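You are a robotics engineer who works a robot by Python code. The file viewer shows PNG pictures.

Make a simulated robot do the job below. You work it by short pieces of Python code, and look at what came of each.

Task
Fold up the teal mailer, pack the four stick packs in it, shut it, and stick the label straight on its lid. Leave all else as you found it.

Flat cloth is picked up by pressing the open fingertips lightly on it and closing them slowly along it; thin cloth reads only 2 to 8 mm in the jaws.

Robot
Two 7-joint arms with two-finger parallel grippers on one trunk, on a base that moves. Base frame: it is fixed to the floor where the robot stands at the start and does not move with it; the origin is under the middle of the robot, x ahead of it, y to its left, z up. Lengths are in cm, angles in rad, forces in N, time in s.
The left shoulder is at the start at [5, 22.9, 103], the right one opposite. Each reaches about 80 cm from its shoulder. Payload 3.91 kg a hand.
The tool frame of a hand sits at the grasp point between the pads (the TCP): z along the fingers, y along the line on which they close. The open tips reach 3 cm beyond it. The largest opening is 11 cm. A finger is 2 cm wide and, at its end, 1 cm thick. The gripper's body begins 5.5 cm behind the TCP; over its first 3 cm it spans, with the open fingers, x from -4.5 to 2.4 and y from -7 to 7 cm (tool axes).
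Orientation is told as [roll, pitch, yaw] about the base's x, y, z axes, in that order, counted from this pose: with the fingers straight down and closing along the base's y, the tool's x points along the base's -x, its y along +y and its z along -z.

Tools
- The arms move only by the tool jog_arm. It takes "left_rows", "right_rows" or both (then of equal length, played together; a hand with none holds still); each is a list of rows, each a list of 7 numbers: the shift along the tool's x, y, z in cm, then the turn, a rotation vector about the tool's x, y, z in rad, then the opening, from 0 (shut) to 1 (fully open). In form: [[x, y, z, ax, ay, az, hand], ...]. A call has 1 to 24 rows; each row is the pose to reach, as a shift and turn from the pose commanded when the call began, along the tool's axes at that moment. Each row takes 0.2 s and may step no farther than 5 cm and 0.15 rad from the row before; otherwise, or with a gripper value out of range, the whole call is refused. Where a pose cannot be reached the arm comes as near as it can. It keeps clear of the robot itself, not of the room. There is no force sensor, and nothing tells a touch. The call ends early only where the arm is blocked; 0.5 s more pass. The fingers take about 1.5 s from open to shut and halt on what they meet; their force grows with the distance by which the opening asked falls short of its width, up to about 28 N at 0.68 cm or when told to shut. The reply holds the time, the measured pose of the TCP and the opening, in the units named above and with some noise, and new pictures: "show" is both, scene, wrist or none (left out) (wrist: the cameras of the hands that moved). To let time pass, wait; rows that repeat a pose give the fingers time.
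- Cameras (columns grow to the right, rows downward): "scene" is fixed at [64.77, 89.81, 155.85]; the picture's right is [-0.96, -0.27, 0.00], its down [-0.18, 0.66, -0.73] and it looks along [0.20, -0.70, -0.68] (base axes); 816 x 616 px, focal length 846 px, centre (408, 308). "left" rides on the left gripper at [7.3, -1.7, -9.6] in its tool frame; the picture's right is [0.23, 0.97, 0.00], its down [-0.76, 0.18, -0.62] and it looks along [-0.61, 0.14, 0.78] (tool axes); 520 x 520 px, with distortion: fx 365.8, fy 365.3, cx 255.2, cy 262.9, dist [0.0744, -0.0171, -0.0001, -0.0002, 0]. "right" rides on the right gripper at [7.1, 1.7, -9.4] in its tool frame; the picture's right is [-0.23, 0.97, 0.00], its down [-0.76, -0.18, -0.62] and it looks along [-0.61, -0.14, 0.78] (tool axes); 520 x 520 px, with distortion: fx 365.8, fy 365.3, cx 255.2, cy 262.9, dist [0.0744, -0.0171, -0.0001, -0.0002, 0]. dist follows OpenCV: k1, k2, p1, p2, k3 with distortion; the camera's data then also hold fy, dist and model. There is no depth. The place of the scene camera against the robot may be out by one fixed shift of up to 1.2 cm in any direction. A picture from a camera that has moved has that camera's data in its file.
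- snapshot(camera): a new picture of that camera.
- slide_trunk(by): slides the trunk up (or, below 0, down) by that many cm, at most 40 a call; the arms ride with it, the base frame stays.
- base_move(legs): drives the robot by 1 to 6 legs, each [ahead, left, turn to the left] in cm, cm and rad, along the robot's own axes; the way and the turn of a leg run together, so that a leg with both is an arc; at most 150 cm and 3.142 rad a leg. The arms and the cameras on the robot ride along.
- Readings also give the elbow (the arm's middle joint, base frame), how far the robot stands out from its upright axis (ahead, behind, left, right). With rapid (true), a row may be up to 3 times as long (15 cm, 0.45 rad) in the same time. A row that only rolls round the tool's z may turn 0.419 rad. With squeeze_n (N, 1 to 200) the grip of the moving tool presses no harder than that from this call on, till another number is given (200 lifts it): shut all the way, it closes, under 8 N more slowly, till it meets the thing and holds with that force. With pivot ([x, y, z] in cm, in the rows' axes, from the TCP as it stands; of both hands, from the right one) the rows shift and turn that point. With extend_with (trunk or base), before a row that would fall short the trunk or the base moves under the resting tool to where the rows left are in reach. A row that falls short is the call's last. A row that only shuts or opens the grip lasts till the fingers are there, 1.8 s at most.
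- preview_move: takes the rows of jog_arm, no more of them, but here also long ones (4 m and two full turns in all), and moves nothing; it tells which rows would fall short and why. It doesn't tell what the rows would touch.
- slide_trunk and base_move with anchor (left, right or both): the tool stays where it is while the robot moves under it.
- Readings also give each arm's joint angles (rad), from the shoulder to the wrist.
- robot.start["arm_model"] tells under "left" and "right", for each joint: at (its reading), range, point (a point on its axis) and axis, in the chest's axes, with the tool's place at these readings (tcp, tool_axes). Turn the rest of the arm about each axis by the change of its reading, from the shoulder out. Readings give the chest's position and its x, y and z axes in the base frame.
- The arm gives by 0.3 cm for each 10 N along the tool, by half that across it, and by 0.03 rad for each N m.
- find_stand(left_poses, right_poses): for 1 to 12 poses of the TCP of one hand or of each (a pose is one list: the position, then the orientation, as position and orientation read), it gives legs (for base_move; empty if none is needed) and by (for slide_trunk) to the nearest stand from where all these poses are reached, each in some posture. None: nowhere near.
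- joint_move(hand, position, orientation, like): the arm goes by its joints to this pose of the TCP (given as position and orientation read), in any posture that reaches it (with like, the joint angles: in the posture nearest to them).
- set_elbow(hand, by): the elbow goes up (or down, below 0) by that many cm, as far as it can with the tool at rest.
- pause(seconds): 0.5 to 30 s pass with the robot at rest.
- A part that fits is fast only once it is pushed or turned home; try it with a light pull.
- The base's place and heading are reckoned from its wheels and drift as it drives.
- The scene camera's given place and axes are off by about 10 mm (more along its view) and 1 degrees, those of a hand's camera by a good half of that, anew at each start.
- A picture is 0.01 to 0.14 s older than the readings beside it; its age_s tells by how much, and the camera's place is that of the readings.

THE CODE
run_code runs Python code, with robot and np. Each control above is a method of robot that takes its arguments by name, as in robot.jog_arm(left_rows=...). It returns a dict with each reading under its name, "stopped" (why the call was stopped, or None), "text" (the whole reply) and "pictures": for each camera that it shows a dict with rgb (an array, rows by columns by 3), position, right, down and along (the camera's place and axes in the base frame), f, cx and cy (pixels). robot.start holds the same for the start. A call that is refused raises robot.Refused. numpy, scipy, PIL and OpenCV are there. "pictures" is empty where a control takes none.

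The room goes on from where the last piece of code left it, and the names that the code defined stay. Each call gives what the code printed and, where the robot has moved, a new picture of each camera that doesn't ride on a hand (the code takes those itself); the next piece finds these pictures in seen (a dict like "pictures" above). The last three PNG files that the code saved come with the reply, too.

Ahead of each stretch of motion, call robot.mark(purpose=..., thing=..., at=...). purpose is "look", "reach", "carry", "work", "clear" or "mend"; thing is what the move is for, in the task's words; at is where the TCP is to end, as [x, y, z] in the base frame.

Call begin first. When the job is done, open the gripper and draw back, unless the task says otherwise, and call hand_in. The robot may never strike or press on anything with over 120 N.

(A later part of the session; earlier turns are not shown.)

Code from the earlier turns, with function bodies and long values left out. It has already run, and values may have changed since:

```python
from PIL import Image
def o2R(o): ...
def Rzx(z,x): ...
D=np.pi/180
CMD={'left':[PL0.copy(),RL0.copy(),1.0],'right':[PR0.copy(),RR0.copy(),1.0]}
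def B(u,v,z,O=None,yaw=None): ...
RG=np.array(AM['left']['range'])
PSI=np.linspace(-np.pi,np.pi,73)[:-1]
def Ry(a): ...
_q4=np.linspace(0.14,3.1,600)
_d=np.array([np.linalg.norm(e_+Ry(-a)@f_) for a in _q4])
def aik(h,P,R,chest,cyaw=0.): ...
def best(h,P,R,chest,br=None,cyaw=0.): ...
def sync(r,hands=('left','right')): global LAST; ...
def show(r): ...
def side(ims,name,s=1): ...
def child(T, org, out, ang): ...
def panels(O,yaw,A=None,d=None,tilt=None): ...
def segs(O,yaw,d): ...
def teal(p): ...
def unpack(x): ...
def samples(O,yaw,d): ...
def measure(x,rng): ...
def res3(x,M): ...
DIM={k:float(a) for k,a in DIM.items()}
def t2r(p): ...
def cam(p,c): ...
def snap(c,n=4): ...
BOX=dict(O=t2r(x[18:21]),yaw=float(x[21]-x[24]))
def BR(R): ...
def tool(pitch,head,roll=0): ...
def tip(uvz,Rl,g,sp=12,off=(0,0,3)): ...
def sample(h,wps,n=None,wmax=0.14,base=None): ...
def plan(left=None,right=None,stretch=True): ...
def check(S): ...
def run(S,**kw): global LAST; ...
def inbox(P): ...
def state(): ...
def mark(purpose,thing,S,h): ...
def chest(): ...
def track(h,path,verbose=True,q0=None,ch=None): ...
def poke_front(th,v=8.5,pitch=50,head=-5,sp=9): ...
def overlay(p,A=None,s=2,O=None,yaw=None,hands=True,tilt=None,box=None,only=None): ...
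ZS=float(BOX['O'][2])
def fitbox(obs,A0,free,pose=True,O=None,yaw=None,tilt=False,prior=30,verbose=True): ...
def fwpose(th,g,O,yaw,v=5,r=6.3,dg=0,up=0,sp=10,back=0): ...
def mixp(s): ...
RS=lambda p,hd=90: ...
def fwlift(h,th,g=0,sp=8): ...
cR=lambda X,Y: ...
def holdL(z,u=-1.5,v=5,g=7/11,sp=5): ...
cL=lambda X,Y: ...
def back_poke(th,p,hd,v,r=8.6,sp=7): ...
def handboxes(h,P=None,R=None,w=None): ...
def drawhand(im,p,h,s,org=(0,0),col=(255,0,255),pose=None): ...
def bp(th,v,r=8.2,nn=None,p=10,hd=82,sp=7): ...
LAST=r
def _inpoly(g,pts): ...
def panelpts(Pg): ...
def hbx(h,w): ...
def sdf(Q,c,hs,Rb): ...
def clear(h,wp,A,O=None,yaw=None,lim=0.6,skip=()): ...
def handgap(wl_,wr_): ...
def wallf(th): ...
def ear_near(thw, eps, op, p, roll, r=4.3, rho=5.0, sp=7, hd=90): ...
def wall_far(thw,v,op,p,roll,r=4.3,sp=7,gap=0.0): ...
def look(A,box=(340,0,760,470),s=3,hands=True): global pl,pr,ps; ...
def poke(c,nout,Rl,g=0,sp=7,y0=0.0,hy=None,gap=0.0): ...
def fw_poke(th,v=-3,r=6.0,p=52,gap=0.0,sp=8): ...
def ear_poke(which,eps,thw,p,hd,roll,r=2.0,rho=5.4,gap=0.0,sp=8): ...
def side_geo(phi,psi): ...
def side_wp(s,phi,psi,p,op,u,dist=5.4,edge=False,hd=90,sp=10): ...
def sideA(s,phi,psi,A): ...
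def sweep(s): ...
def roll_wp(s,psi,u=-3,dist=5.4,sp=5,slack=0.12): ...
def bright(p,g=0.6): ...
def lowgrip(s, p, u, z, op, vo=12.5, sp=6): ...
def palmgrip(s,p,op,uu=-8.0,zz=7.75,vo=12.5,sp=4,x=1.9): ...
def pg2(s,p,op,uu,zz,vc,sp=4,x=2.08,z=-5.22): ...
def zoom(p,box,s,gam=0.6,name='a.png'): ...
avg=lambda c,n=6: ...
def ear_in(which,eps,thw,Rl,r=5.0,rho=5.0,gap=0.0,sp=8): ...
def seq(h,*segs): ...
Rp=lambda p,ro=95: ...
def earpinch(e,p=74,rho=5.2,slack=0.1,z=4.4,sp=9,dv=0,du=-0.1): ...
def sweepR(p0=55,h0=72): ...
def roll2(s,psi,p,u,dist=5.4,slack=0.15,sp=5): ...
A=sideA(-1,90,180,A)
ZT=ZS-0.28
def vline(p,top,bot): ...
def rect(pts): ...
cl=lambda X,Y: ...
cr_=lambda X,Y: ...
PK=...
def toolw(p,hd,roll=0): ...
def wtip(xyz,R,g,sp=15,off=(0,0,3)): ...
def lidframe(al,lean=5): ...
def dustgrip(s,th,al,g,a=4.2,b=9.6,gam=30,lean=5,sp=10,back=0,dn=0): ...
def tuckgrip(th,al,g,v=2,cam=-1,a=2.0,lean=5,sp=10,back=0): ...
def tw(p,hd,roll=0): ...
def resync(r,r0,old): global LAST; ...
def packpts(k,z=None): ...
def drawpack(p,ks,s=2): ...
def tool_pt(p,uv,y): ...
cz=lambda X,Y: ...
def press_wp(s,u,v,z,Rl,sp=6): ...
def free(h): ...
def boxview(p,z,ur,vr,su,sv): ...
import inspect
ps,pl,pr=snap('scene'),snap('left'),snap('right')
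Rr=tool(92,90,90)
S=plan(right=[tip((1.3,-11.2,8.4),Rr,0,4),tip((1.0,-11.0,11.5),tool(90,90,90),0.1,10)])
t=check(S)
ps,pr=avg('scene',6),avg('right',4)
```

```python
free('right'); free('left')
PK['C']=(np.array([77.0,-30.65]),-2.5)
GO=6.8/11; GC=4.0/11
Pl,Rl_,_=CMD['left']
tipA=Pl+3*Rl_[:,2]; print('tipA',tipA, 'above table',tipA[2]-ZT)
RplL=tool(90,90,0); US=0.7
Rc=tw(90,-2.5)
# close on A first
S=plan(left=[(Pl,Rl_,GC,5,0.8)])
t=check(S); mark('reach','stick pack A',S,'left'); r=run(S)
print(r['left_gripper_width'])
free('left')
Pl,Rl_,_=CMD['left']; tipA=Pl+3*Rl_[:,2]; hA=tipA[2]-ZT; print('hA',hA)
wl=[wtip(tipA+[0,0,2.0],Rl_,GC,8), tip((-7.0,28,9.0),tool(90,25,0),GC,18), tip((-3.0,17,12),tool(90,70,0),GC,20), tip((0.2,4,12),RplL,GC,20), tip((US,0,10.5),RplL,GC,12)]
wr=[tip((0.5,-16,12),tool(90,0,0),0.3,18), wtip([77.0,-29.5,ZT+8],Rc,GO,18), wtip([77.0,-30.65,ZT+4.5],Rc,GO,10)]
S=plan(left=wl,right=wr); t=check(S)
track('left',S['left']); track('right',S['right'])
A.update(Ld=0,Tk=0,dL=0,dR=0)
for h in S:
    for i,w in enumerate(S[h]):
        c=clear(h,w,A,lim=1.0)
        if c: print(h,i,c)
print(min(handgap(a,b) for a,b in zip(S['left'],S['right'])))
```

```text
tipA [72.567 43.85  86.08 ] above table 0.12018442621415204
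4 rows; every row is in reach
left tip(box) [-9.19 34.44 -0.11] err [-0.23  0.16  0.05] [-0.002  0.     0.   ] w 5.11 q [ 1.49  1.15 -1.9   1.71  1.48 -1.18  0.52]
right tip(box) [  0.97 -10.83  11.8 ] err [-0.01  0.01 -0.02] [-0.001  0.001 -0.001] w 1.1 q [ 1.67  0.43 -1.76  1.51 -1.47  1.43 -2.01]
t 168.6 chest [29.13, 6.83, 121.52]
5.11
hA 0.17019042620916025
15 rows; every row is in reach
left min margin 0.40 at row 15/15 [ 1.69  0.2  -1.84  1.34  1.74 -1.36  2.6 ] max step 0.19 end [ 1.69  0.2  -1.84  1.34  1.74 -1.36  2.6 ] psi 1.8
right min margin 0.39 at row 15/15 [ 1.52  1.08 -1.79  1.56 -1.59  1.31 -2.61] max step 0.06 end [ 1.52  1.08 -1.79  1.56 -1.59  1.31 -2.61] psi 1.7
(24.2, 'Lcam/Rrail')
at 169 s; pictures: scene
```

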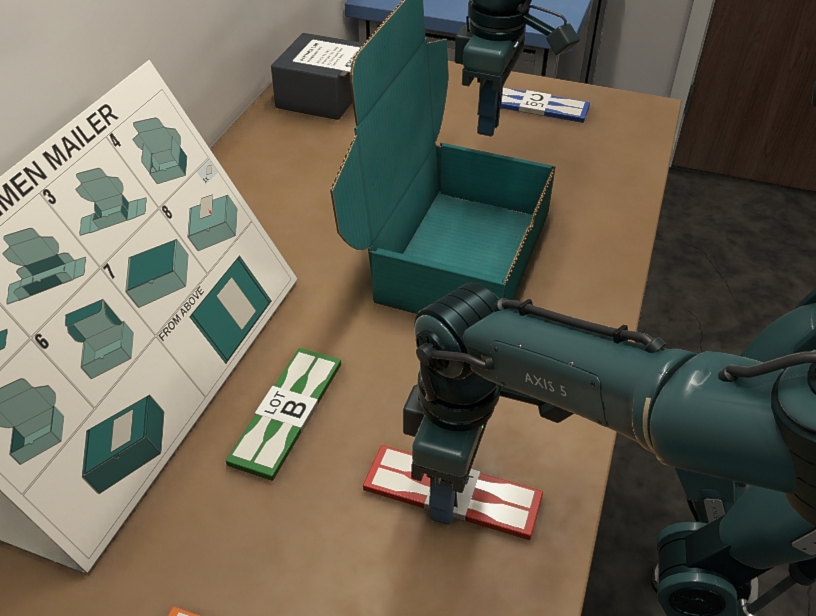

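```python
def packclear(wp,A,Rrel=np.eye(3)):
    P,R=wp[:2]; W,T,Pg=panels(BOX['O'],BOX['yaw'],A); PS=panelpts(Pg); o=(99,'')
    for k in PS:
        Q=(PS[k]@T[k][0].T+T[k][1]-P)@R
        d_=sdf(Q,np.array([0,0,2.77]),np.array([8.4,2.55,0.4]),Rrel).min()-0.14
        o=min(o,(round(float(d_),1),k))
    return o
pc=[packclear(w,A) for w in S['left']]; print(pc)
assert min(pc)[0]>1.2
mark('carry','stick pack A',S,'left'); run(S)
ps,pl,pr=snap('scene'),avg('left',3),avg('right',3)
side([overlay(pl,A,hands=False),drawpack(pr,'C')],'b.png',0.8)
```

```text
[(19.6, 'oL'), (17.9, 'oL'), (15.2, 'oL'), (12.1, 'oL'), (9.0, 'oL'), (6.0, 'oL'), (3.6, 'oL'), (2.8, 'sL'), (3.3, 'sL'), (3.8, 'sL'), (3.8, 'sL'), (3.8, 'sL'), (3.8, 'sL'), (3.2, 'sL'), (3.7, 'iL')]
left tip(box) [ 0.78 -0.04 10.39] err [ 0.07 -0.05 -0.11] [-0.    -0.001  0.001] w 5.11 q [ 1.63  0.21 -1.76  1.32  1.67 -1.42  2.6 ]
right tip(box) [  0.57 -39.85   4.21] err [-0.02 -0.12 -0.01] [-0.002  0.003  0.002] w 6.76 q [ 1.58  1.08 -1.87  1.56 -1.56  1.28 -2.62]
t 172.1 chest [29.12, 6.83, 121.52]
at 172 s; pictures: scene, b.png
```

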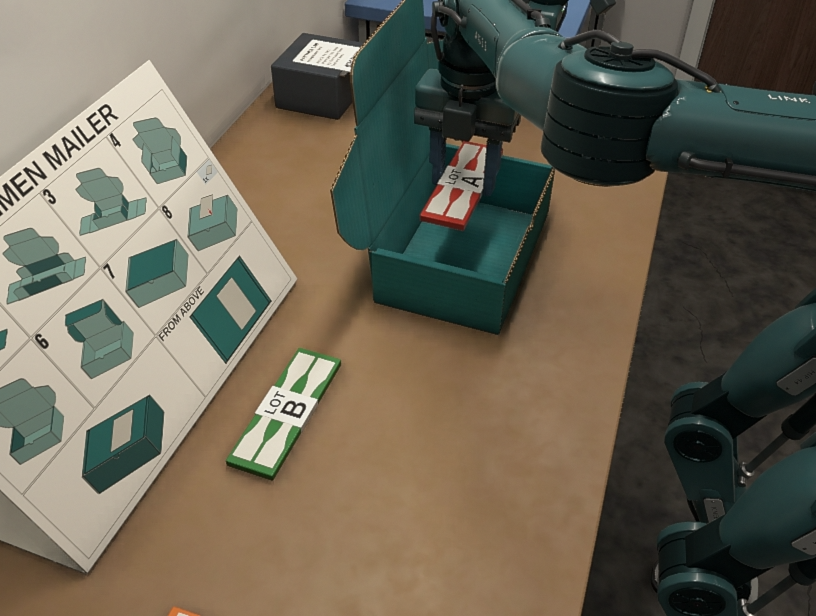

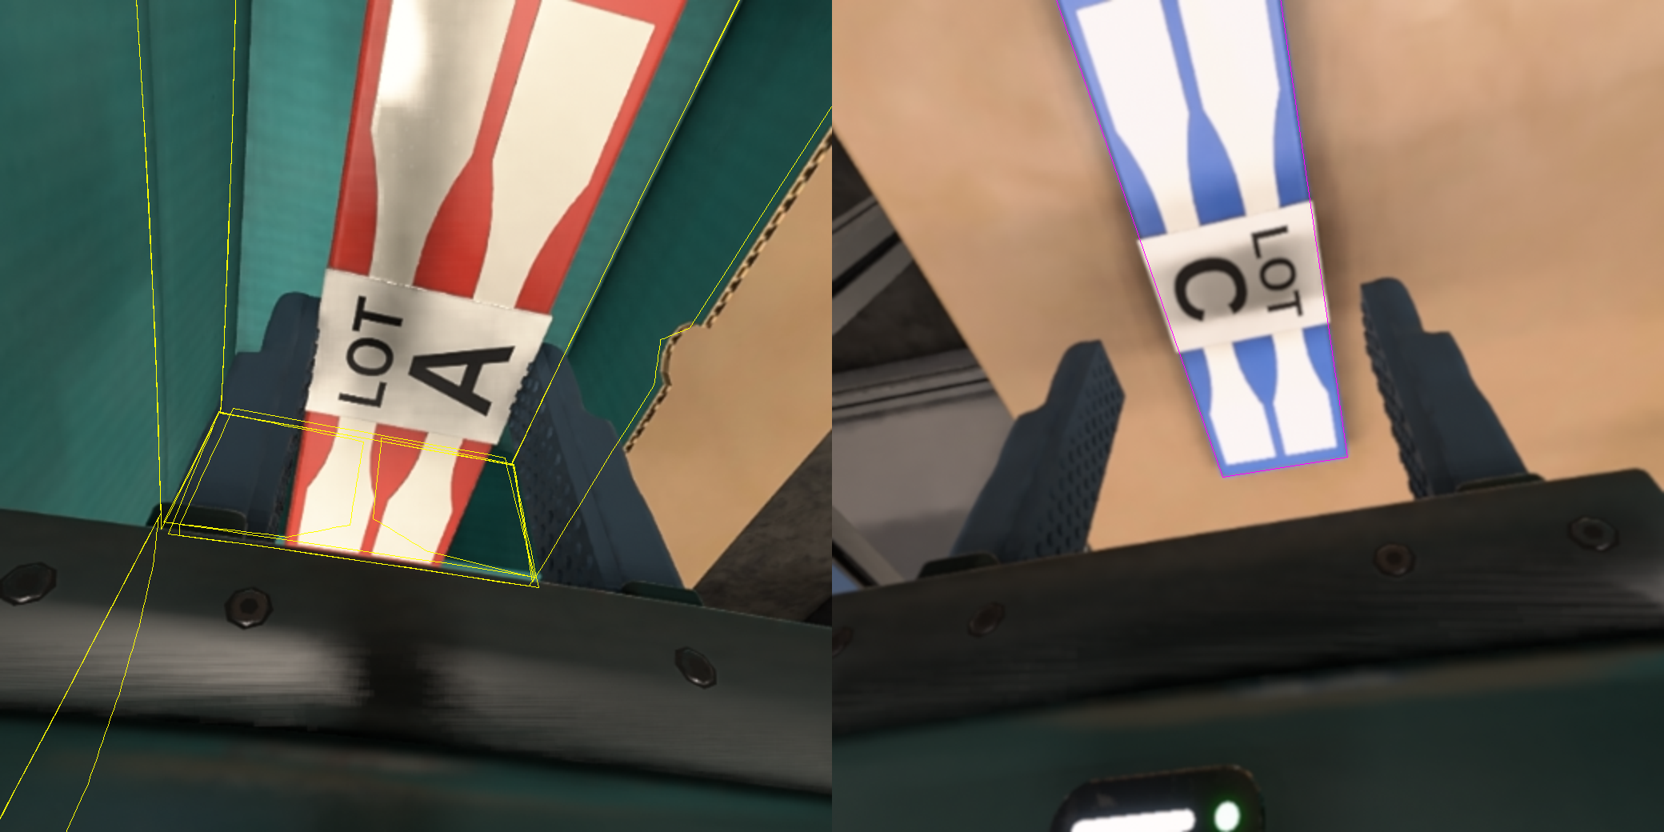

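```python
wl=[tip((US,0,2.0),RplL,GC,12), tip((US,0,0.30),RplL,GC,4)]
wr=[wtip([77.0,-30.57,ZT+1.5],Rc,GO,6), wtip([77.0,-30.57,ZT+0.19],Rc,GO,3)]
S=plan(left=wl,right=wr); t=check(S); assert 'every row' in t
mark('carry','stick pack A',S,'left'); r=run(S)
print('right tip above table',(np.array(r['right_position'])+3*o2R(r['right_orientation'])[:,2])[2]-ZT)
ps,pl,pr=snap('scene'),avg('left',3),avg('right',3)
side([overlay(pl,A,hands=False),drawpack(pr,'C')],'b.png',0.8)
```

```text
6 rows; every row is in reach
left tip(box) [ 0.84 -0.26  0.15] err [ 0.12 -0.27 -0.15] [-0.    -0.001 -0.   ] w 5.11 q [ 1.46  0.16 -1.84  1.22  1.56 -1.26  2.58]
right tip(box) [  0.49 -39.79  -0.01] err [-0.1  -0.14  0.08] [-0.002  0.003  0.002] w 6.76 q [ 1.5   1.04 -1.91  1.5  -1.58  1.17 -2.62]
t 173.8 chest [29.06, 6.9, 121.66]
right tip above table 0.2702024261751603
at 174 s; pictures: scene, b.png
```

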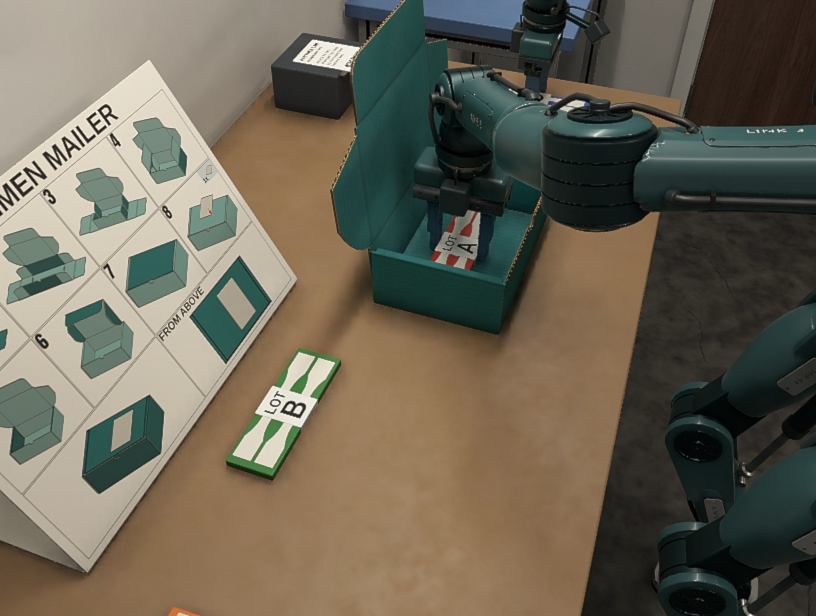

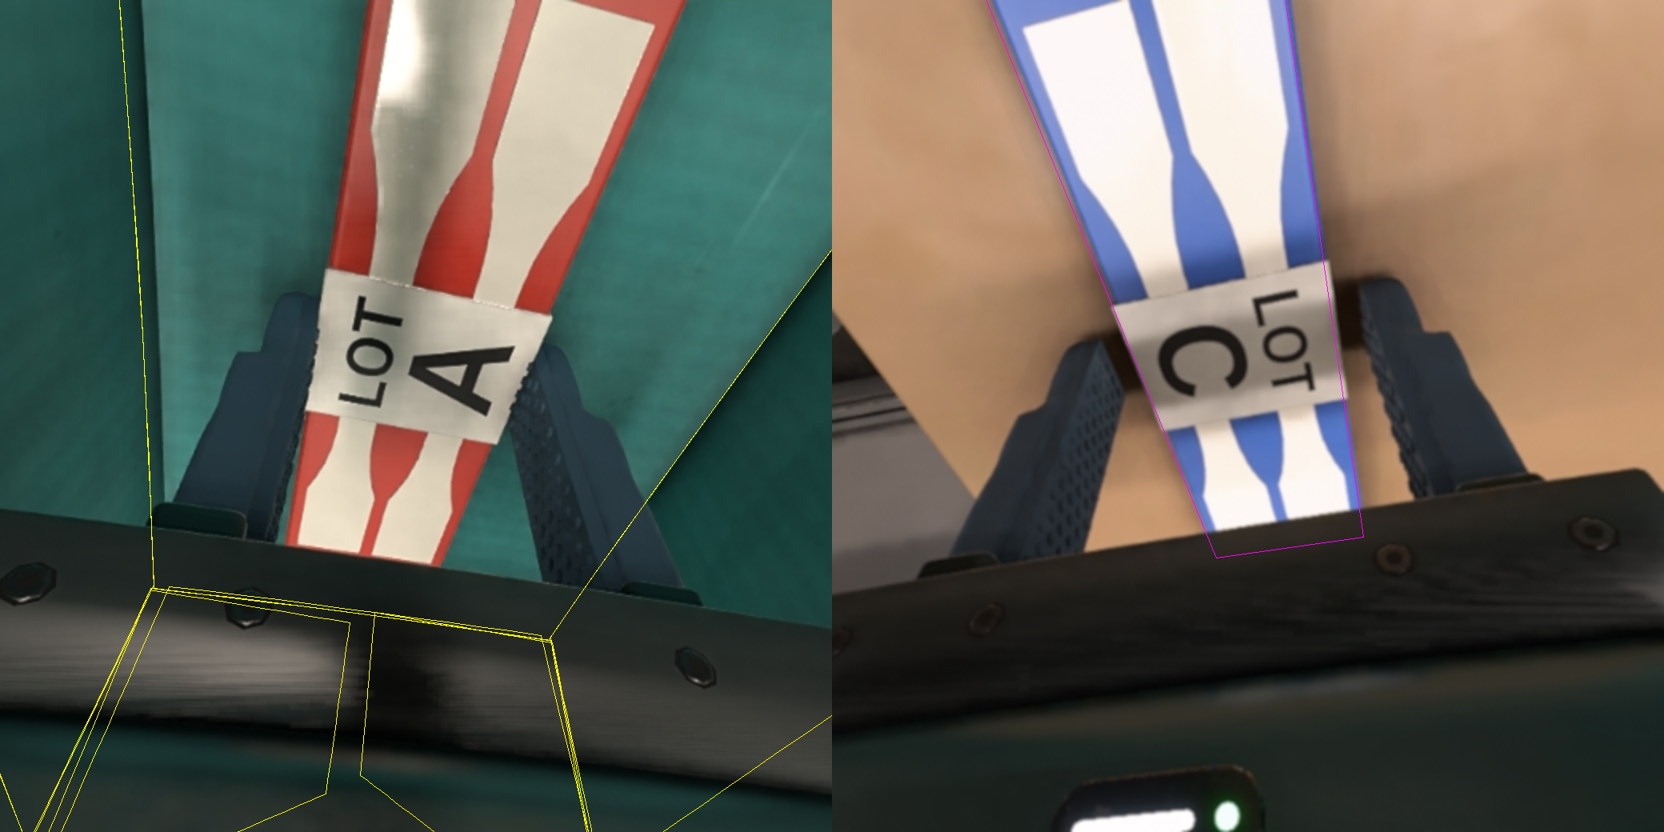

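```python
Pl,Rl_,_=CMD['left']; Pr,Rr_,_=CMD['right']
S=plan(left=[(Pl,Rl_,GO,5,0.8)],right=[(Pr+[0,0,-0.10],Rr_,GO-0.03,5,0.2),(Pr+[0,0,-0.10],Rr_,GC,5,0.6)])
mark('reach','stick pack C',S,'right'); r=run(S)
tipC=np.array(r['right_position'])+3*o2R(r['right_orientation'])[:,2]; hC=tipC[2]-ZT; print('hC',hC,r['right_gripper_width'])
RplR=tool(90,90,180); Rb=tw(90,86)
Pr,Rr_,_=CMD['right']; tC=Pr+3*Rr_[:,2]
wl=[tip((US,0,3),RplL,GO,10), tip((US,1.0,10.5),RplL,GO,20), tip((0.8,18,11.5),RplL,GO,22), tip((4.5,28,9.5),RplL,GO,20), wtip([90.6,39.05,ZT+7],Rb,GO,15), wtip([91.2,39.05,ZT+4.5],Rb,GO,8)]
wr=[wtip(tC+[0,0,2.0],Rr_,GC,6), tip((-1.0,-35,9.0),tool(90,-20,0),GC,14), tip((-1.5,-21,12),tool(90,-65,0),GC,16), tip((0.2,-6,12),RplR,GC,18), tip((US,0,10.5),RplR,GC,12)]
S=plan(left=wl,right=wr); t=check(S)
track('left',S['left']); track('right',S['right'])
for h in S:
    for i,w in enumerate(S[h]):
        c=clear(h,w,A,lim=1.0)
        if c: print(h,i,c)
print([handgap(a,b)[0] for a,b in zip(S['left'],S['right'])])
print([packclear(w,A) for w in S['right']])
```

```text
left tip(box) [ 0.85 -0.25  0.15] err [ 0.13 -0.26 -0.15] [-0.    -0.001  0.001] w 6.85 q [ 1.46  0.16 -1.84  1.22  1.56 -1.26  2.58]
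right tip(box) [  0.54 -39.75  -0.09] err [-0.04 -0.1   0.1 ] [-0.002  0.003  0.002] w 5.1 q [ 1.5   1.04 -1.91  1.5  -1.58  1.17 -2.62]
t 175.0 chest [29.06, 6.9, 121.66]
hC 0.19020242617516203 5.1
18 rows; every row is in reach
left min margin 0.40 at row 3/18 [ 1.57  0.21 -1.79  1.32  1.62 -1.36  2.6 ] max step 0.16 end [ 1.47  0.49 -1.74  0.7   1.68 -1.36  1.7 ] psi 1.7
right min margin 0.39 at row 1/18 [ 1.52  1.05 -1.9   1.52 -1.58  1.2  -2.61] max step 0.20 end [ 1.67  0.09 -1.83  1.23 -1.39  1.37 -0.39] psi 1.8
[23.3, 23.1, 22.1, 21.0, 21.7, 22.5, 22.1, 21.9, 21.9, 22.0, 22.0, 21.4, 20.8, 19.1, 17.4, 16.4, 14.8, 13.4]
[(22.7, 'dR'), (22.0, 'dR'), (20.5, 'dR'), (18.9, 'dR'), (17.4, 'oR'), (14.2, 'oR'), (11.2, 'oR'), (8.3, 'oR'), (5.9, 'oR'), (4.2, 'oR'), (3.8, 'sR'), (3.8, 'sR'), (3.8, 'sR'), (3.8, 'sR'), (3.8, 'sR'), (3.4, 'sR'), (2.9, 'sR'), (3.7, 'iL')]
at 175 s; pictures: scene
```

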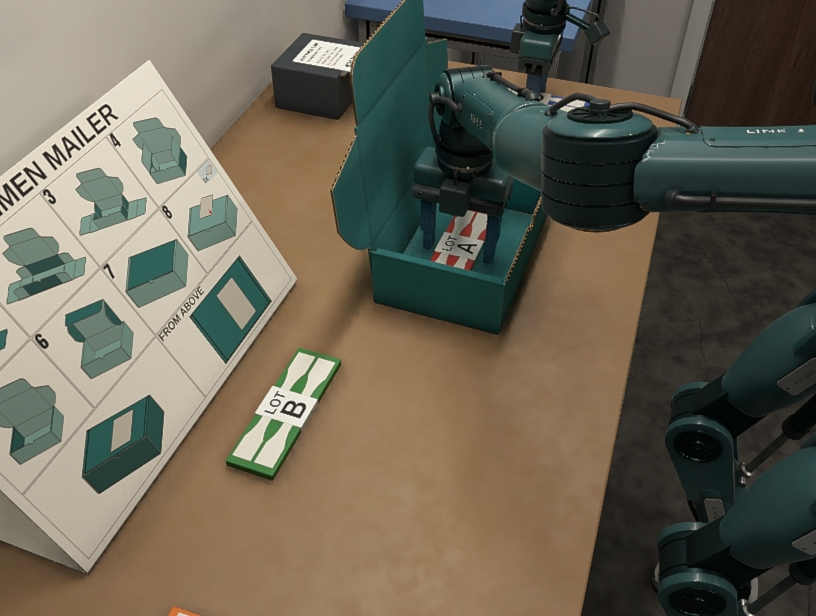

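```python
assert 'every row' in t
mark('carry','stick pack C',S,'right'); run(S)
ps,pl,pr=snap('scene'),avg('left',3),avg('right',3)
side([drawpack(pl,'B'),overlay(pr,A,hands=False)],'b.png',0.8)
```

```text
left tip(box) [ 9.9  30.93  4.13] err [-0.06  0.14 -0.09] [0.    0.001 0.001] w 6.85 q [ 1.46  0.49 -1.74  0.7   1.69 -1.36  1.7 ]
right tip(box) [ 0.46  0.01 10.54] err [-0.23  0.02  0.04] [0.    0.004 0.006] w 5.1 q [ 1.63  0.1  -1.76  1.24 -1.45  1.41 -0.38]
t 179.1 chest [29.19, 7.02, 121.94]
at 179 s; pictures: scene, b.png
```

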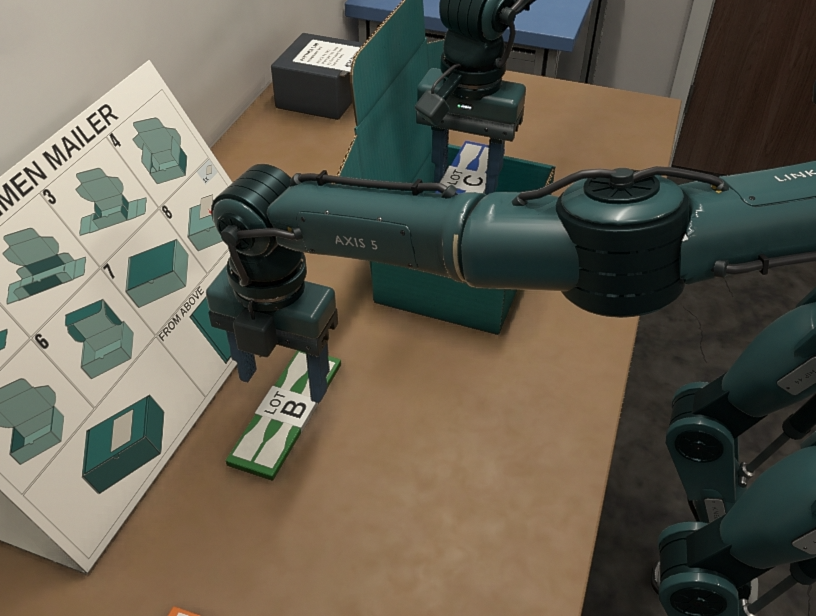

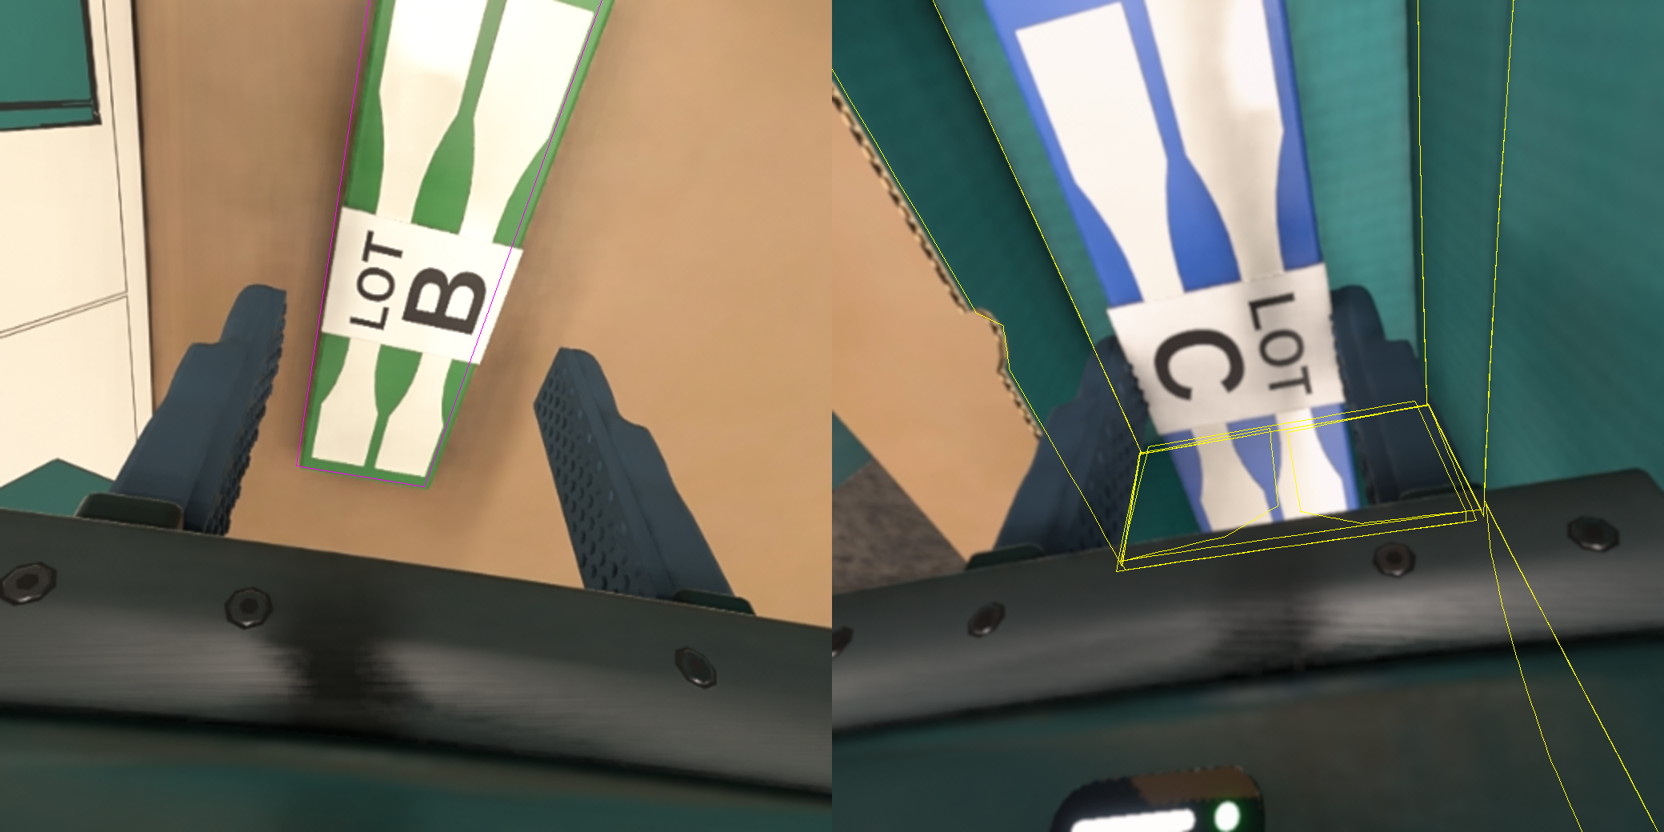

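```python
wr=[tip((0.95,-0.2,3.0),RplR,GC,12), tip((0.95,-0.2,1.02),RplR,GC,4)]
wl=[wtip([91.1,38.95,ZT+1.5],Rb,GO,6), wtip([91.1,38.95,ZT+0.30],Rb,GO,3)]
S=plan(left=wl,right=wr); t=check(S); assert 'every row' in t
mark('carry','stick pack C',S,'right'); r=run(S)
def tiph(h,r=None):
    r=r or LAST; return np.array(r[h+'_position'])+3*o2R(r[h+'_orientation'])[:,2]
hl=tiph('left')[2]-ZT; hr=tiph('right')[2]-ZS; print(hl,hr)
dl=np.clip(0.17-hl,-0.3,0.3); dr=np.clip(1.02-hr,-0.3,0.0)
Pl,Rl_,_=CMD['left']; Pr,Rr_,_=CMD['right']
S=plan(left=[(Pl+[0,0,dl],Rl_,GO-0.03,5,0.2),(Pl+[0,0,dl],Rl_,GC,5,0.6)],right=[(Pr+[0,0,dr],Rr_,GC,5,0.2),(Pr+[0,0,dr],Rr_,GO,5,0.6)])
mark('reach','stick pack B',S,'left'); r=run(S)
hB=tiph('left')[2]-ZT; print('hB',hB)
ps,pl,pr=snap('scene'),avg('left',3),avg('right',3)
side([drawpack(pl,'B'),overlay(pr,A,hands=False)],'b.png',0.8)
```

```text
6 rows; every row is in reach
left tip(box) [ 9.83 30.71 -0.05] err [-0.05  0.03 -0.07] [-0.    -0.001  0.001] w 6.85 q [ 1.38  0.45 -1.73  0.61  1.67 -1.3   1.66]
right tip(box) [ 1.19 -0.32  1.09] err [ 0.24 -0.14  0.07] [0.002 0.003 0.004] w 5.1 q [ 1.46  0.07 -1.84  1.14 -1.55  1.27 -0.42]
t 180.8 chest [29.17, 7.02, 121.95]
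0.23018442621415147 1.0902024261751535
left tip(box) [10.09 30.81 -0.19] err [ 0.22  0.11 -0.15] [-0.    -0.001  0.001] w 5.11 q [ 1.38  0.44 -1.73  0.59  1.67 -1.3   1.65]
right tip(box) [ 0.98 -0.39  0.89] err [ 0.03 -0.19 -0.06] [ 0.001  0.003 -0.002] w 6.84 q [ 1.46  0.07 -1.84  1.14 -1.55  1.27 -0.41]
t 182.3 chest [29.19, 7.02, 121.94]
hB 0.0901844262141509
at 182 s; pictures: scene, b.png
```

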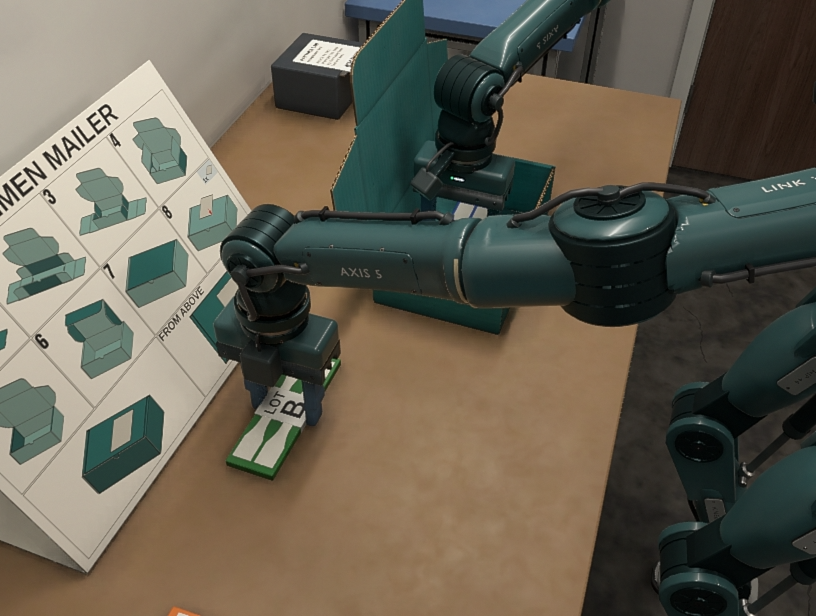

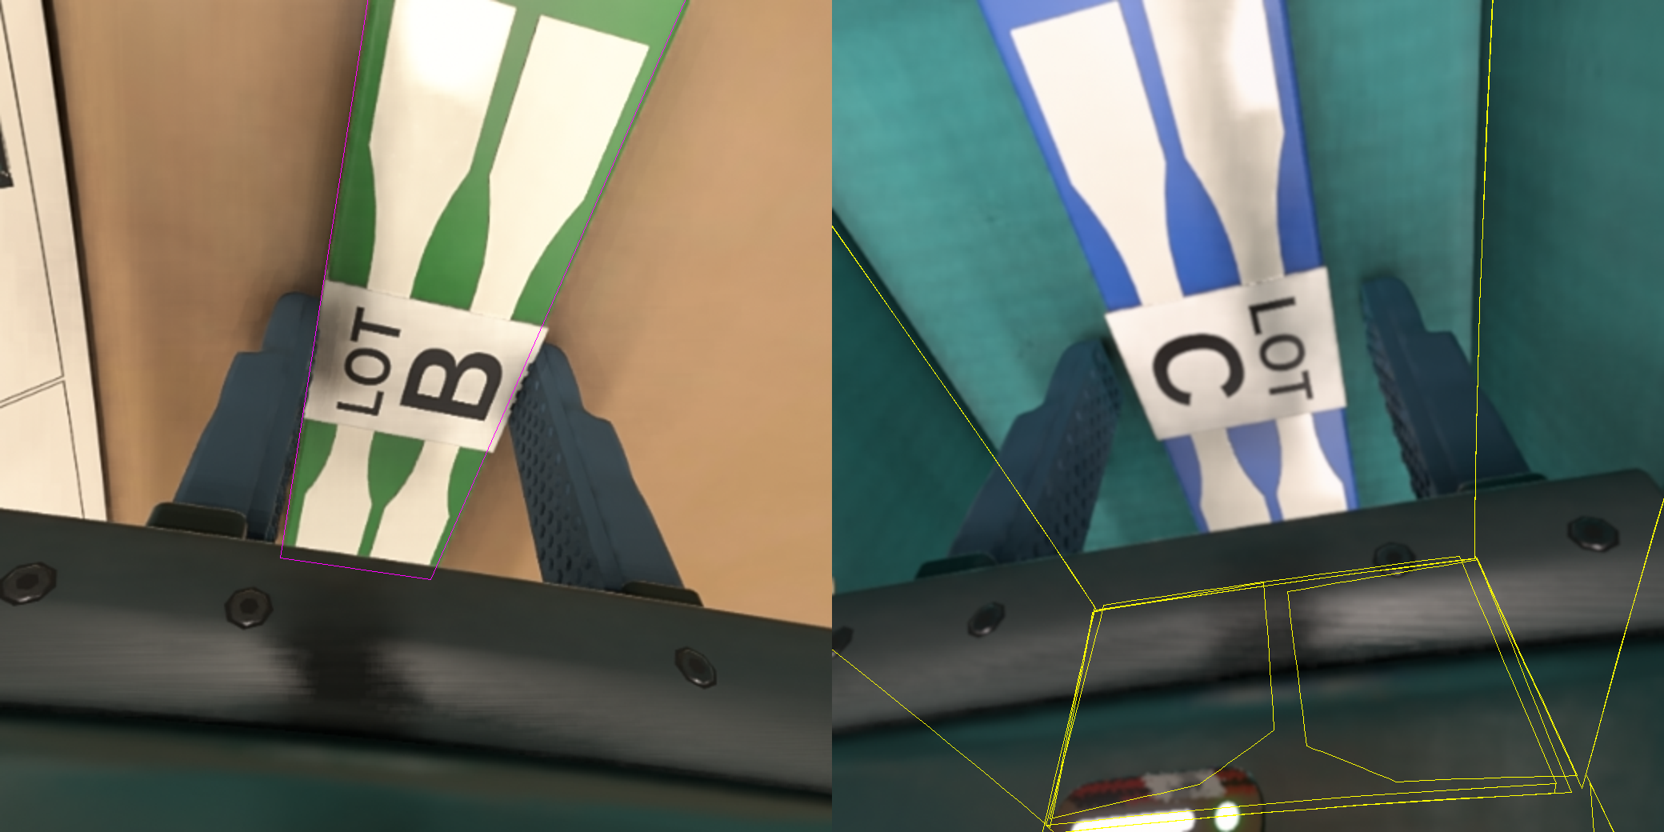

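```python
print(RG.round(2).tolist())
c,cy=chest(); print(c,cy)
def dpath(s,**kw):
    return [dustgrip(s,0,95,0.3,back=5,**kw)]+[dustgrip(s,th,95,0,**kw) for th in np.linspace(0,93,13)]+[dustgrip(s,93,al,0,**kw) for al in np.linspace(90,36,9)]+[dustgrip(s,93,36,0.1,back=b,**kw) for b in (4,8)]
for dz in (0,-8,4):
  ch=(np.array(c)+[0,0,dz],cy)
  for h,s in (('left',1),('right',-1)):
    pth=dpath(s)
    print(h,dz)
    for i in (0,1,7,13,17,22,24):
        print('  ',i,best(h,pth[i][0],pth[i][1],ch[0]))
    Q,el,mg=aik(h,pth[0][0],pth[0][1],ch[0],cy)
    for b in (0,1):
        k=np.argmin(abs(PSI-1.5)); print(' br',b,Q[b,k].round(2),end=' '); track(h,pth,q0=Q[b,k],ch=ch)
```

```text
[[-1.15, 2.97], [-0.4, 2.57], [-2.57, 2.57], [0.03, 2.51], [-2.86, 2.86], [-2.01, 2.01], [-3.0, 3.0]]
[ 29.19   7.02 121.94] 0.0036999831158053536
left 0
   0  0.45[0.5,2.3]  0.49[0.5,2.4]
   1  0.54[0.4,2.3]  0.59[0.4,2.4]
   7  0.13[0.3,2.4]  0.87[0.3,2.4]
   13  0.72[0.6,2.5]  0.72[0.6,2.5]
   17  0.35[0.0,2.4]  0.32[-0.3,2.4]
   22  0.40[-0.3,2.2]  0.40[-0.3,2.1]
   24  0.20[-0.3,1.8]  0.20[-0.3,1.8]
 br 0 [ 1.62  0.45 -1.48  0.68  2.05 -1.66  1.81] left min margin -0.40 at row 12/25 [ 2.45 -0.03 -2.96  1.73  3.12 -0.3   3.02] max step 4.28 end [ 1.69 -0.09 -2.83  2.32 -3.01  2.11  2.96] psi 2.6
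 br 1 [ 1.62  0.45 -1.48  0.68 -1.09  1.66 -1.33] left min margin -0.27 at row 23/25 [ 1.74  0.05 -2.78  2.11 -3.13  1.82  2.82] max step 0.37 end [ 1.69 -0.09 -2.83  2.32 -3.01  2.11  2.96] psi 2.6
right 0
   0  0.60[0.5,2.3]  0.67[0.5,2.4]
   1  0.69[0.4,2.3]  0.73[0.4,2.4]
   7  0.14[1.0,2.2]  0.83[0.3,2.4]
   13  0.69[0.9,2.5]  0.69[0.9,2.5]
   17  0.39[-0.3,2.5]  0.39[-0.3,2.5]
   22  0.47[-0.3,2.3]  0.47[-0.3,1.7]
   24  0.31[-0.3,1.0]  0.31[-0.3,1.0]
 br 0 [ 1.61  0.61 -1.47  1.07  2.03 -1.49  2.14] right min margin -0.33 at row 10/25 [ 2.46  0.03 -2.9   1.77  3.07 -0.29  2.93] max step 4.19 end [ 1.61 -0.2  -2.58  2.2  -2.74  2.2   2.88] psi 2.3
 br 1 [ 1.61  0.61 -1.47  1.07 -1.11  1.49 -1.  ] right min margin -0.19 at row 25/25 [ 1.61 -0.2  -2.58  2.2  -2.74  2.2   2.88] max step 0.37 end [ 1.61 -0.2  -2.58  2.2  -2.74  2.2   2.88] psi 2.3
left -8
   0  0.29[0.9,2.3]  0.32[0.9,2.4]
   1  0.43[0.7,2.3]  0.47[0.7,2.4]
   7  0.14[0.5,2.4]  0.81[0.5,2.4]
   13  0.69[1.0,2.5]  0.69[1.0,2.5]
   17  0.32[0.1,2.5]  0.32[-0.2,2.5]
   22  0.21[-0.2,2.3]  0.21[-0.3,1.8]
   24 -0.02[       ] -0.02[       ]
 br 0 [ 1.77  0.36 -1.5   0.52  2.09 -1.8   1.8 ] left min margin -0.38 at row 12/25 [ 2.61 -0.01 -2.95  1.68  3.12 -0.51  3.03] max step 4.03 end [ 1.97 -0.03 -2.71  2.53 -2.94  2.05  2.91] psi 2.6
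 br 1 [ 1.77  0.36 -1.5   0.52 -1.05  1.8  -1.34] left min margin -0.19 at row 23/25 [ 2.    0.11 -2.71  2.3  -3.05  1.75  2.77] max step 0.49 end [ 1.97 -0.03 -2.71  2.53 -2.94  2.05  2.91] psi 2.6
right -8
   0  0.49[0.7,2.3]  0.55[0.7,2.4]
   1  0.57[0.6,2.3]  0.63[0.6,2.4]
   7  0.13[0.9,1.9]  0.82[0.6,2.4]
   13  0.65[1.0,2.5]  0.65[1.0,2.5]
   17  0.37[-0.1,2.5]  0.37[-0.1,2.5]
   22  0.29[-0.3,2.4]  0.29[-0.3,2.4]
   24  0.12[-0.3,1.0]  0.12[-0.3,1.0]
 br 0 [ 1.77  0.56 -1.49  0.97  2.1  -1.61  2.16] right min margin -0.33 at row 11/25 [ 2.65 -0.04 -2.89  1.73  3.08 -0.48  3.14] max step 3.92 end [ 1.89 -0.17 -2.43  2.4  -2.56  2.15  2.88] psi 2.4
 br 1 [ 1.77  0.56 -1.49  0.97 -1.04  1.61 -0.98] right min margin -0.14 at row 25/25 [ 1.89 -0.17 -2.43  2.4  -2.56  2.15  2.88] max step 0.36 end [ 1.89 -0.17 -2.43  2.4  -2.56  2.15  2.88] psi 2.4
left 4
   0  0.51[0.4,2.3]  0.53[0.4,2.4]
   1  0.60[0.2,2.3]  0.62[0.2,2.4]
   7  0.18[0.1,2.4]  0.93[0.1,2.4]
   13  0.78[0.1,2.4]  0.78[-0.3,2.4]
   17  0.39[0.0,2.4]  0.21[-0.3,2.4]
   22  0.52[-0.3,2.2]  0.52[-0.3,2.2]
   24  0.32[-0.3,1.9]  0.32[-0.3,1.9]
 br 0 [ 1.55  0.46 -1.48  0.71  2.02 -1.6   1.78] left min margin -0.41 at row 12/25 [ 2.36 -0.05 -2.97  1.73  3.12 -0.2   3.01] max step 4.44 end [ 1.56 -0.11 -2.87  2.19 -3.04  2.11  2.98] psi 2.6
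 br 1 [ 1.55  0.46 -1.48  0.71 -1.12  1.6  -1.36] left min margin -0.31 at row 25/25 [ 1.56 -0.11 -2.87  2.19 -3.04  2.11  2.98] max step 0.43 end [ 1.56 -0.11 -2.87  2.19 -3.04  2.11  2.98] psi 2.6
right 4
   0  0.66[0.4,2.3]  0.69[0.4,2.4]
   1  0.74[0.3,2.3]  0.78[0.3,2.4]
   7  0.16[0.1,2.3]  0.83[0.1,2.4]
   13  0.70[-0.2,2.5]  0.70[-0.2,2.5]
   17  0.43[-0.3,2.5]  0.35[-0.3,2.5]
   22  0.59[-0.3,2.2]  0.59[-0.3,1.7]
   24  0.43[-0.3,1.1]  0.43[-0.3,1.1]
 br 0 [ 1.53  0.62 -1.47  1.08  2.   -1.43  2.11] right min margin -0.34 at row 10/25 [ 2.36  0.02 -2.91  1.77  3.08 -0.19  2.92] max step 4.37 end [ 1.5  -0.22 -2.66  2.09 -2.77  2.18  2.91] psi 2.3
 br 1 [ 1.53  0.62 -1.47  1.08 -1.15  1.43 -1.03] right min margin -0.17 at row 25/25 [ 1.5  -0.22 -2.66  2.09 -2.77  2.18  2.91] max step 0.37 end [ 1.5  -0.22 -2.66  2.09 -2.77  2.18  2.91] psi 2.3
at 182 s; pictures: none, as the robot has not moved
```

```python
def dg(s,th,al,g,a=4.2,b=9.6,gam=22,cam=1,lean=4,sp=10,back=0,dn=0):
    H,sh,xh=lidframe(al,lean); v=np.array([0,s,0.]); d=v*np.cos(th*D)+xh*np.sin(th*D); n=v*np.sin(th*D)-xh*np.cos(th*D)
    z=-(np.sin(gam*D)*d+np.cos(gam*D)*sh); x=cam*(-np.cos(gam*D)*d+np.sin(gam*D)*sh)
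    return tip(H+10.9*v+a*d+b*sh-back*z+dn*n,Rzx(z,x),g,sp)
def Aof(al,thL=0,thR=None,tk=0,lean=4):
    a=dict(A); a.update(Bk=90-lean,Ld=90+lean-al,dL=thL,dR=thL if thR is None else thR,Tk=tk); return a
def dp(h,path,br,ch=None,maxstep=0.45):
    c,cy=ch or chest(); prev=None
    Qs=[];Ms=[]
    for P,R,*_ in path:
        Q,el,mg=aik(h,P,R,np.array(c),cy); ok=(PSI>-0.3)&(PSI<2.4); mg=np.where(ok,mg,-9)
        Qs.append(Q[:2].reshape(-1,7)); Ms.append(mg[:2].reshape(-1))
    n=len(PSI); V=Ms[0].copy(); V[(1-br)*n:(2-br)*n]=-9; bk=[]
    for i in range(1,len(path)):
        dq=np.abs(Qs[i][:,None]-Qs[i-1][None]).max(2); c_=np.where(dq<maxstep,V[None]-1e-3*dq,-9); j=c_.argmax(1); V=np.minimum(c_.max(1),Ms[i]); bk.append(j)
    j=V.argmax(); m=V[j]; js=[j]
    for b in bk[::-1]: js.append(b[js[-1]])
    js=js[::-1]; return m,[(Qs[i][j].round(2),round(PSI[j%n],1)) for i,j in enumerate(js)]
def dseq(): return [(0,94,5)]+[(th,94,0) for th in np.linspace(0,93,13)]+[(93,al,0) for al in np.linspace(88,36,9)]+[(93,36,b) for b in (4,8)]
for h,s,br,kw in (('left',1,0,dict(gam=14,cam=-1,b=9.8)),('left',1,0,dict(gam=18,cam=-1,b=10,a=3.8)),('right',-1,1,dict(gam=22,cam=1,b=9.8)),('right',-1,1,dict(gam=18,cam=1,b=10.2)),('right',-1,0,dict(gam=14,cam=-1,b=9.8))):
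    pth=[dg(s,th,al,0.3 if bk else 0.03,back=bk,**kw) for th,al,bk in dseq()]
    m,qs=dp(h,pth,br); print(h,kw,'margin',round(m,2),qs[0],qs[13],qs[22],qs[-1])
    track(h,pth,q0=qs[0][0])
    for (th,al,bk),w in list(zip(dseq(),pth))[::1]:
        c_=clear(h,w,Aof(al,th),lim=0.9,skip=('dL' if s>0 else 'dR',))
        if c_: print('    ',round(th),round(al),bk,c_)
```

```text
left {'gam': 14, 'cam': -1, 'b': 9.8} margin 0.02 (array([ 1.88,  0.35, -2.04,  0.8 ,  2.28, -1.53, -1.28]), np.float64(2.0)) (array([ 1.7 ,  0.49, -1.65,  1.47,  1.54, -1.47,  0.96]), np.float64(1.7)) (array([-0.14, -0.03, -0.33,  2.23, -0.34, -0.94,  0.28]), np.float64(-0.1)) (array([-0.38, -0.07, -0.38,  2.5 , -0.4 , -0.98,  0.19]), np.float64(-0.3))
left min margin 0.02 at row 25/25 [ 1.53  0.63 -2.26  2.5  -0.12 -1.75  2.11] max step 0.24 end [ 1.53  0.63 -2.26  2.5  -0.12 -1.75  2.11] psi 1.8
left {'gam': 18, 'cam': -1, 'b': 10, 'a': 3.8} margin 0.04 (array([ 1.87,  0.37, -2.04,  0.79,  2.34, -1.51, -1.31]), np.float64(2.0)) (array([ 1.63,  0.52, -1.55,  1.52,  1.42, -1.49,  0.99]), np.float64(1.6)) (array([-0.17, -0.01, -0.33,  2.22, -0.38, -0.84,  0.32]), np.float64(-0.1)) (array([-0.43, -0.04, -0.39,  2.48, -0.45, -0.84,  0.25]), np.float64(-0.3))
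left min margin 0.04 at row 25/25 [ 1.49  0.6  -2.3   2.48 -0.23 -1.81  2.13] max step 0.24 end [ 1.49  0.6  -2.3   2.48 -0.23 -1.81  2.13] psi 1.8
right {'gam': 22, 'cam': 1, 'b': 9.8} margin -0.01 (array([ 1.85,  0.54, -1.88,  1.09, -0.92,  1.39, -1.01]), np.float64(1.8)) (array([ 1.83,  0.44, -1.82,  1.63, -1.65,  1.34,  1.32]), np.float64(1.8)) (array([ 1.74,  0.  , -2.54,  2.12, -2.83,  1.81,  2.71]), np.float64(2.4)) (array([ 1.78, -0.2 , -2.52,  2.31, -2.59,  2.02,  2.93]), np.float64(2.4))
right min margin -0.05 at row 25/25 [ 1.73 -0.14 -2.49  2.31 -2.66  2.06  2.85] max step 0.30 end [ 1.73 -0.14 -2.49  2.31 -2.66  2.06  2.85] psi 2.3
right {'gam': 18, 'cam': 1, 'b': 10.2} margin 0.05 (array([ 1.91,  0.48, -1.97,  1.07, -0.9 ,  1.4 , -1.  ]), np.float64(1.9)) (array([ 1.83,  0.43, -1.82,  1.56, -1.56,  1.36,  1.25]), np.float64(1.8)) (array([ 1.79,  0.02, -2.51,  2.16, -2.78,  1.74,  2.7 ]), np.float64(2.4)) (array([ 1.84, -0.16, -2.47,  2.36, -2.56,  1.94,  2.9 ]), np.float64(2.4))
right min margin 0.02 at row 25/25 [ 1.79 -0.1  -2.44  2.36 -2.62  1.99  2.83] max step 0.23 end [ 1.79 -0.1  -2.44  2.36 -2.62  1.99  2.83] psi 2.3
right {'gam': 14, 'cam': -1, 'b': 9.8} margin 0.13 (array([ 1.9 ,  0.44, -1.95,  1.05,  2.18, -1.44, -0.97]), np.float64(1.9)) (array([ 1.82,  0.41, -1.82,  1.49,  1.65, -1.38,  1.19]), np.float64(1.8)) (array([ 0.22,  0.31, -0.9 ,  2.17, -0.63, -1.4 ,  1.03]), np.float64(0.4)) (array([-0.28, -0.04, -0.74,  2.38, -0.92, -1.17,  0.61]), np.float64(-0.3))
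right min margin 0.12 at row 25/25 [ 1.84 -0.04 -2.4   2.38  0.55 -1.89  2.78] max step 0.34 end [ 1.84 -0.04 -2.4   2.38  0.55 -1.89  2.78] psi 2.3
at 182 s; pictures: none, as the robot has not moved
```

```python
print(list(zip(np.round(_q4[::max(1,len(_q4)//12)],2),np.round(_d[::max(1,len(_q4)//12)],1))))
def tuckpush(al,th,d=4.6,v=-2,pitch=None,head=0,gap=0.0,lean=2,sp=6,g=0):
    H,sh,xh=lidframe(al,lean); dd=sh*np.cos(th*D)+xh*np.sin(th*D); no=sh*np.sin(th*D)-xh*np.cos(th*D)
    C=H+15.05*sh+d*dd+(0.14+gap)*no+np.array([0,v,0])
    p=0.4*(90+al-th)+3 if pitch is None else pitch
    return tip(C,tool(p,head,180),g,sp,off=(-0.95,0,3.0))
def dseq(ae=38): return [(0,94,5)]+[(th,94,0) for th in np.linspace(0,93,13)]+[(93,al,0) for al in np.linspace(88,ae,9)]+[(93,ae,b) for b in (2.5,5)]
TP=[(38,0),(38,15),(38,30),(38,45),(37,60),(35,75),(33,90),(30,100),(28,106),(25,104),(22,100)]
for dx,dz in ((0,0),(0,6.5),(-4,6.5),(-10,0),(-10,6.5)):
    ch=(np.array(c)+[dx,0,dz],cy); print('==',dx,dz)
    for h,s,br,kw in (('left',1,0,dict(gam=14,cam=-1,b=9.8)),('right',-1,1,dict(gam=18,cam=1,b=10.2))):
        pth=[dg(s,th,al,0.3 if bk else 0.03,back=bk,**kw) for th,al,bk in dseq()]
        m0,q0=dp(h,pth[:14],br,ch); m,qs=dp(h,pth[13:],br,ch); print(h,'fold',round(m0,2),'swing',round(m,2),qs[-1])
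    for hd,v in ((0,-4),(20,-2),(35,-2)):
        pth=[tuckpush(al,th,head=hd,v=v) for al,th in TP]
        print('  tuck',hd,[ (round(dp('right',pth,b,ch)[0],2)) for b in (0,1)],dp('right',pth,1,ch)[1][-1])
```

```text
[(np.float64(0.14), np.float64(61.1)), (np.float64(0.39), np.float64(60.6)), (np.float64(0.63), np.float64(59.2)), (np.float64(0.88), np.float64(56.9)), (np.float64(1.13), np.float64(53.7)), (np.float64(1.38), np.float64(49.7)), (np.float64(1.62), np.float64(44.9)), (np.float64(1.87), np.float64(39.5)), (np.float64(2.12), np.float64(33.4)), (np.float64(2.36), np.float64(26.8)), (np.float64(2.61), np.float64(19.9)), (np.float64(2.86), np.float64(12.6))]
== 0 0
left fold 0.48 swing 0.1 (array([-0.27, -0.14, -0.33,  2.41, -0.34, -1.03,  0.11]), np.float64(-0.3))
right fold 0.6 swing 0.07 (array([ 1.86, -0.05, -2.47,  2.31, -2.63,  1.82,  2.79]), np.float64(2.4))
  tuck 0 [np.float64(0.02), np.float64(0.02)] (array([ 1.68, -0.33, -2.53,  2.01, -2.63,  1.98,  2.78]), np.float64(2.4))
  tuck 20 [np.float64(0.17), np.float64(-0.08)] (array([ 0.09,  0.34, -1.03,  2.12,  2.24,  0.93,  1.1 ]), np.float64(0.3))
  tuck 35 [np.float64(0.13), np.float64(-0.21)] (array([ 0.02,  0.44, -0.84,  2.16,  2.6 ,  0.58,  0.83]), np.float64(0.4))
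== 0 6.5
left fold 0.57 swing 0.25 (array([-0.37, -0.09, -0.3 ,  2.26, -0.35, -0.78,  0.2 ]), np.float64(-0.3))
right fold 0.68 swing -0.02 (array([ 1.63, -0.05, -2.55,  2.16, -2.79,  1.86,  2.77]), np.float64(2.3))
  tuck 0 [np.float64(0.07), np.float64(0.03)] (array([ 0.04,  0.18, -1.08,  1.82,  1.88,  1.19,  1.4 ]), np.float64(0.2))
  tuck 20 [np.float64(0.25), np.float64(0.03)] (array([-0.01,  0.32, -0.98,  1.93,  2.02,  0.77,  1.31]), np.float64(0.3))
  tuck 35 [np.float64(0.21), np.float64(-0.22)] (array([-0.13,  0.33, -0.73,  1.97,  2.43,  0.32,  0.88]), np.float64(0.3))
== -4 6.5
left fold -0.02 swing 0.35 (array([-0.2 , -0.01, -0.32,  2.16, -0.35, -0.85,  0.32]), np.float64(-0.1))
right fold 0.62 swing 0.02 (array([-0.06,  0.15, -0.72,  2.07,  2.29,  1.09,  0.96]), np.float64(0.1))
  tuck 0 [np.float64(0.21), np.float64(0.06)] (array([ 0.12,  0.16, -1.04,  1.75,  1.95,  1.15,  1.4 ]), np.float64(0.3))
  tuck 20 [np.float64(0.36), np.float64(0.01)] (array([-0.08,  0.15, -0.74,  1.84,  2.1 ,  0.54,  1.11]), np.float64(0.1))
  tuck 35 [np.float64(0.33), np.float64(-0.25)] (array([-0.2 ,  0.03, -0.42,  1.87, -2.72,  0.28, -0.48]), np.float64(-0.1))
== -10 0
left fold -0.66 swing 0.4 (array([ 0.12,  0.04, -0.34,  2.11, -0.24, -1.1 ,  0.35]), np.float64(0.1))
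right fold -0.33 swing 0.05 (array([ 1.86,  0.11, -2.46,  2.05, -2.76,  1.53,  2.55]), np.float64(2.4))
  tuck 0 [np.float64(0.31), np.float64(0.03)] (array([ 1.67, -0.14, -2.49,  1.78, -2.83,  1.71,  2.57]), np.float64(2.4))
  tuck 20 [np.float64(0.46), np.float64(-0.06)] (array([ 0.2 ,  0.2 , -0.8 ,  1.87,  2.45,  0.72,  0.94]), np.float64(0.3))
  tuck 35 [np.float64(0.44), np.float64(-0.14)] (array([ 0.02, -0.01, -0.39,  1.89, -2.83,  0.49, -0.29]), np.float64(0.0))
== -10 6.5
left fold -0.61 swing 0.53 (array([ 0.05,  0.13, -0.4 ,  1.98, -0.31, -0.9 ,  0.52]), np.float64(0.2))
right fold -0.29 swing 0.03 (array([ 0.01, -0.01, -0.56,  1.91,  2.37,  0.95,  0.81]), np.float64(0.0))
  tuck 0 [np.float64(0.39), np.float64(0.09)] (array([ 0.24,  0.11, -0.97,  1.6 ,  2.03,  1.06,  1.41]), np.float64(0.3))
  tuck 20 [np.float64(0.54), np.float64(-0.01)] (array([-0.03, -0.05, -0.51,  1.69,  2.34,  0.34,  0.74]), np.float64(-0.1))
  tuck 35 [np.float64(0.53), np.float64(-0.14)] (array([-0.01,  0.01, -0.39,  1.7 , -2.62,  0.29, -0.52]), np.float64(0.0))
at 182 s; pictures: none, as the robot has not moved
```

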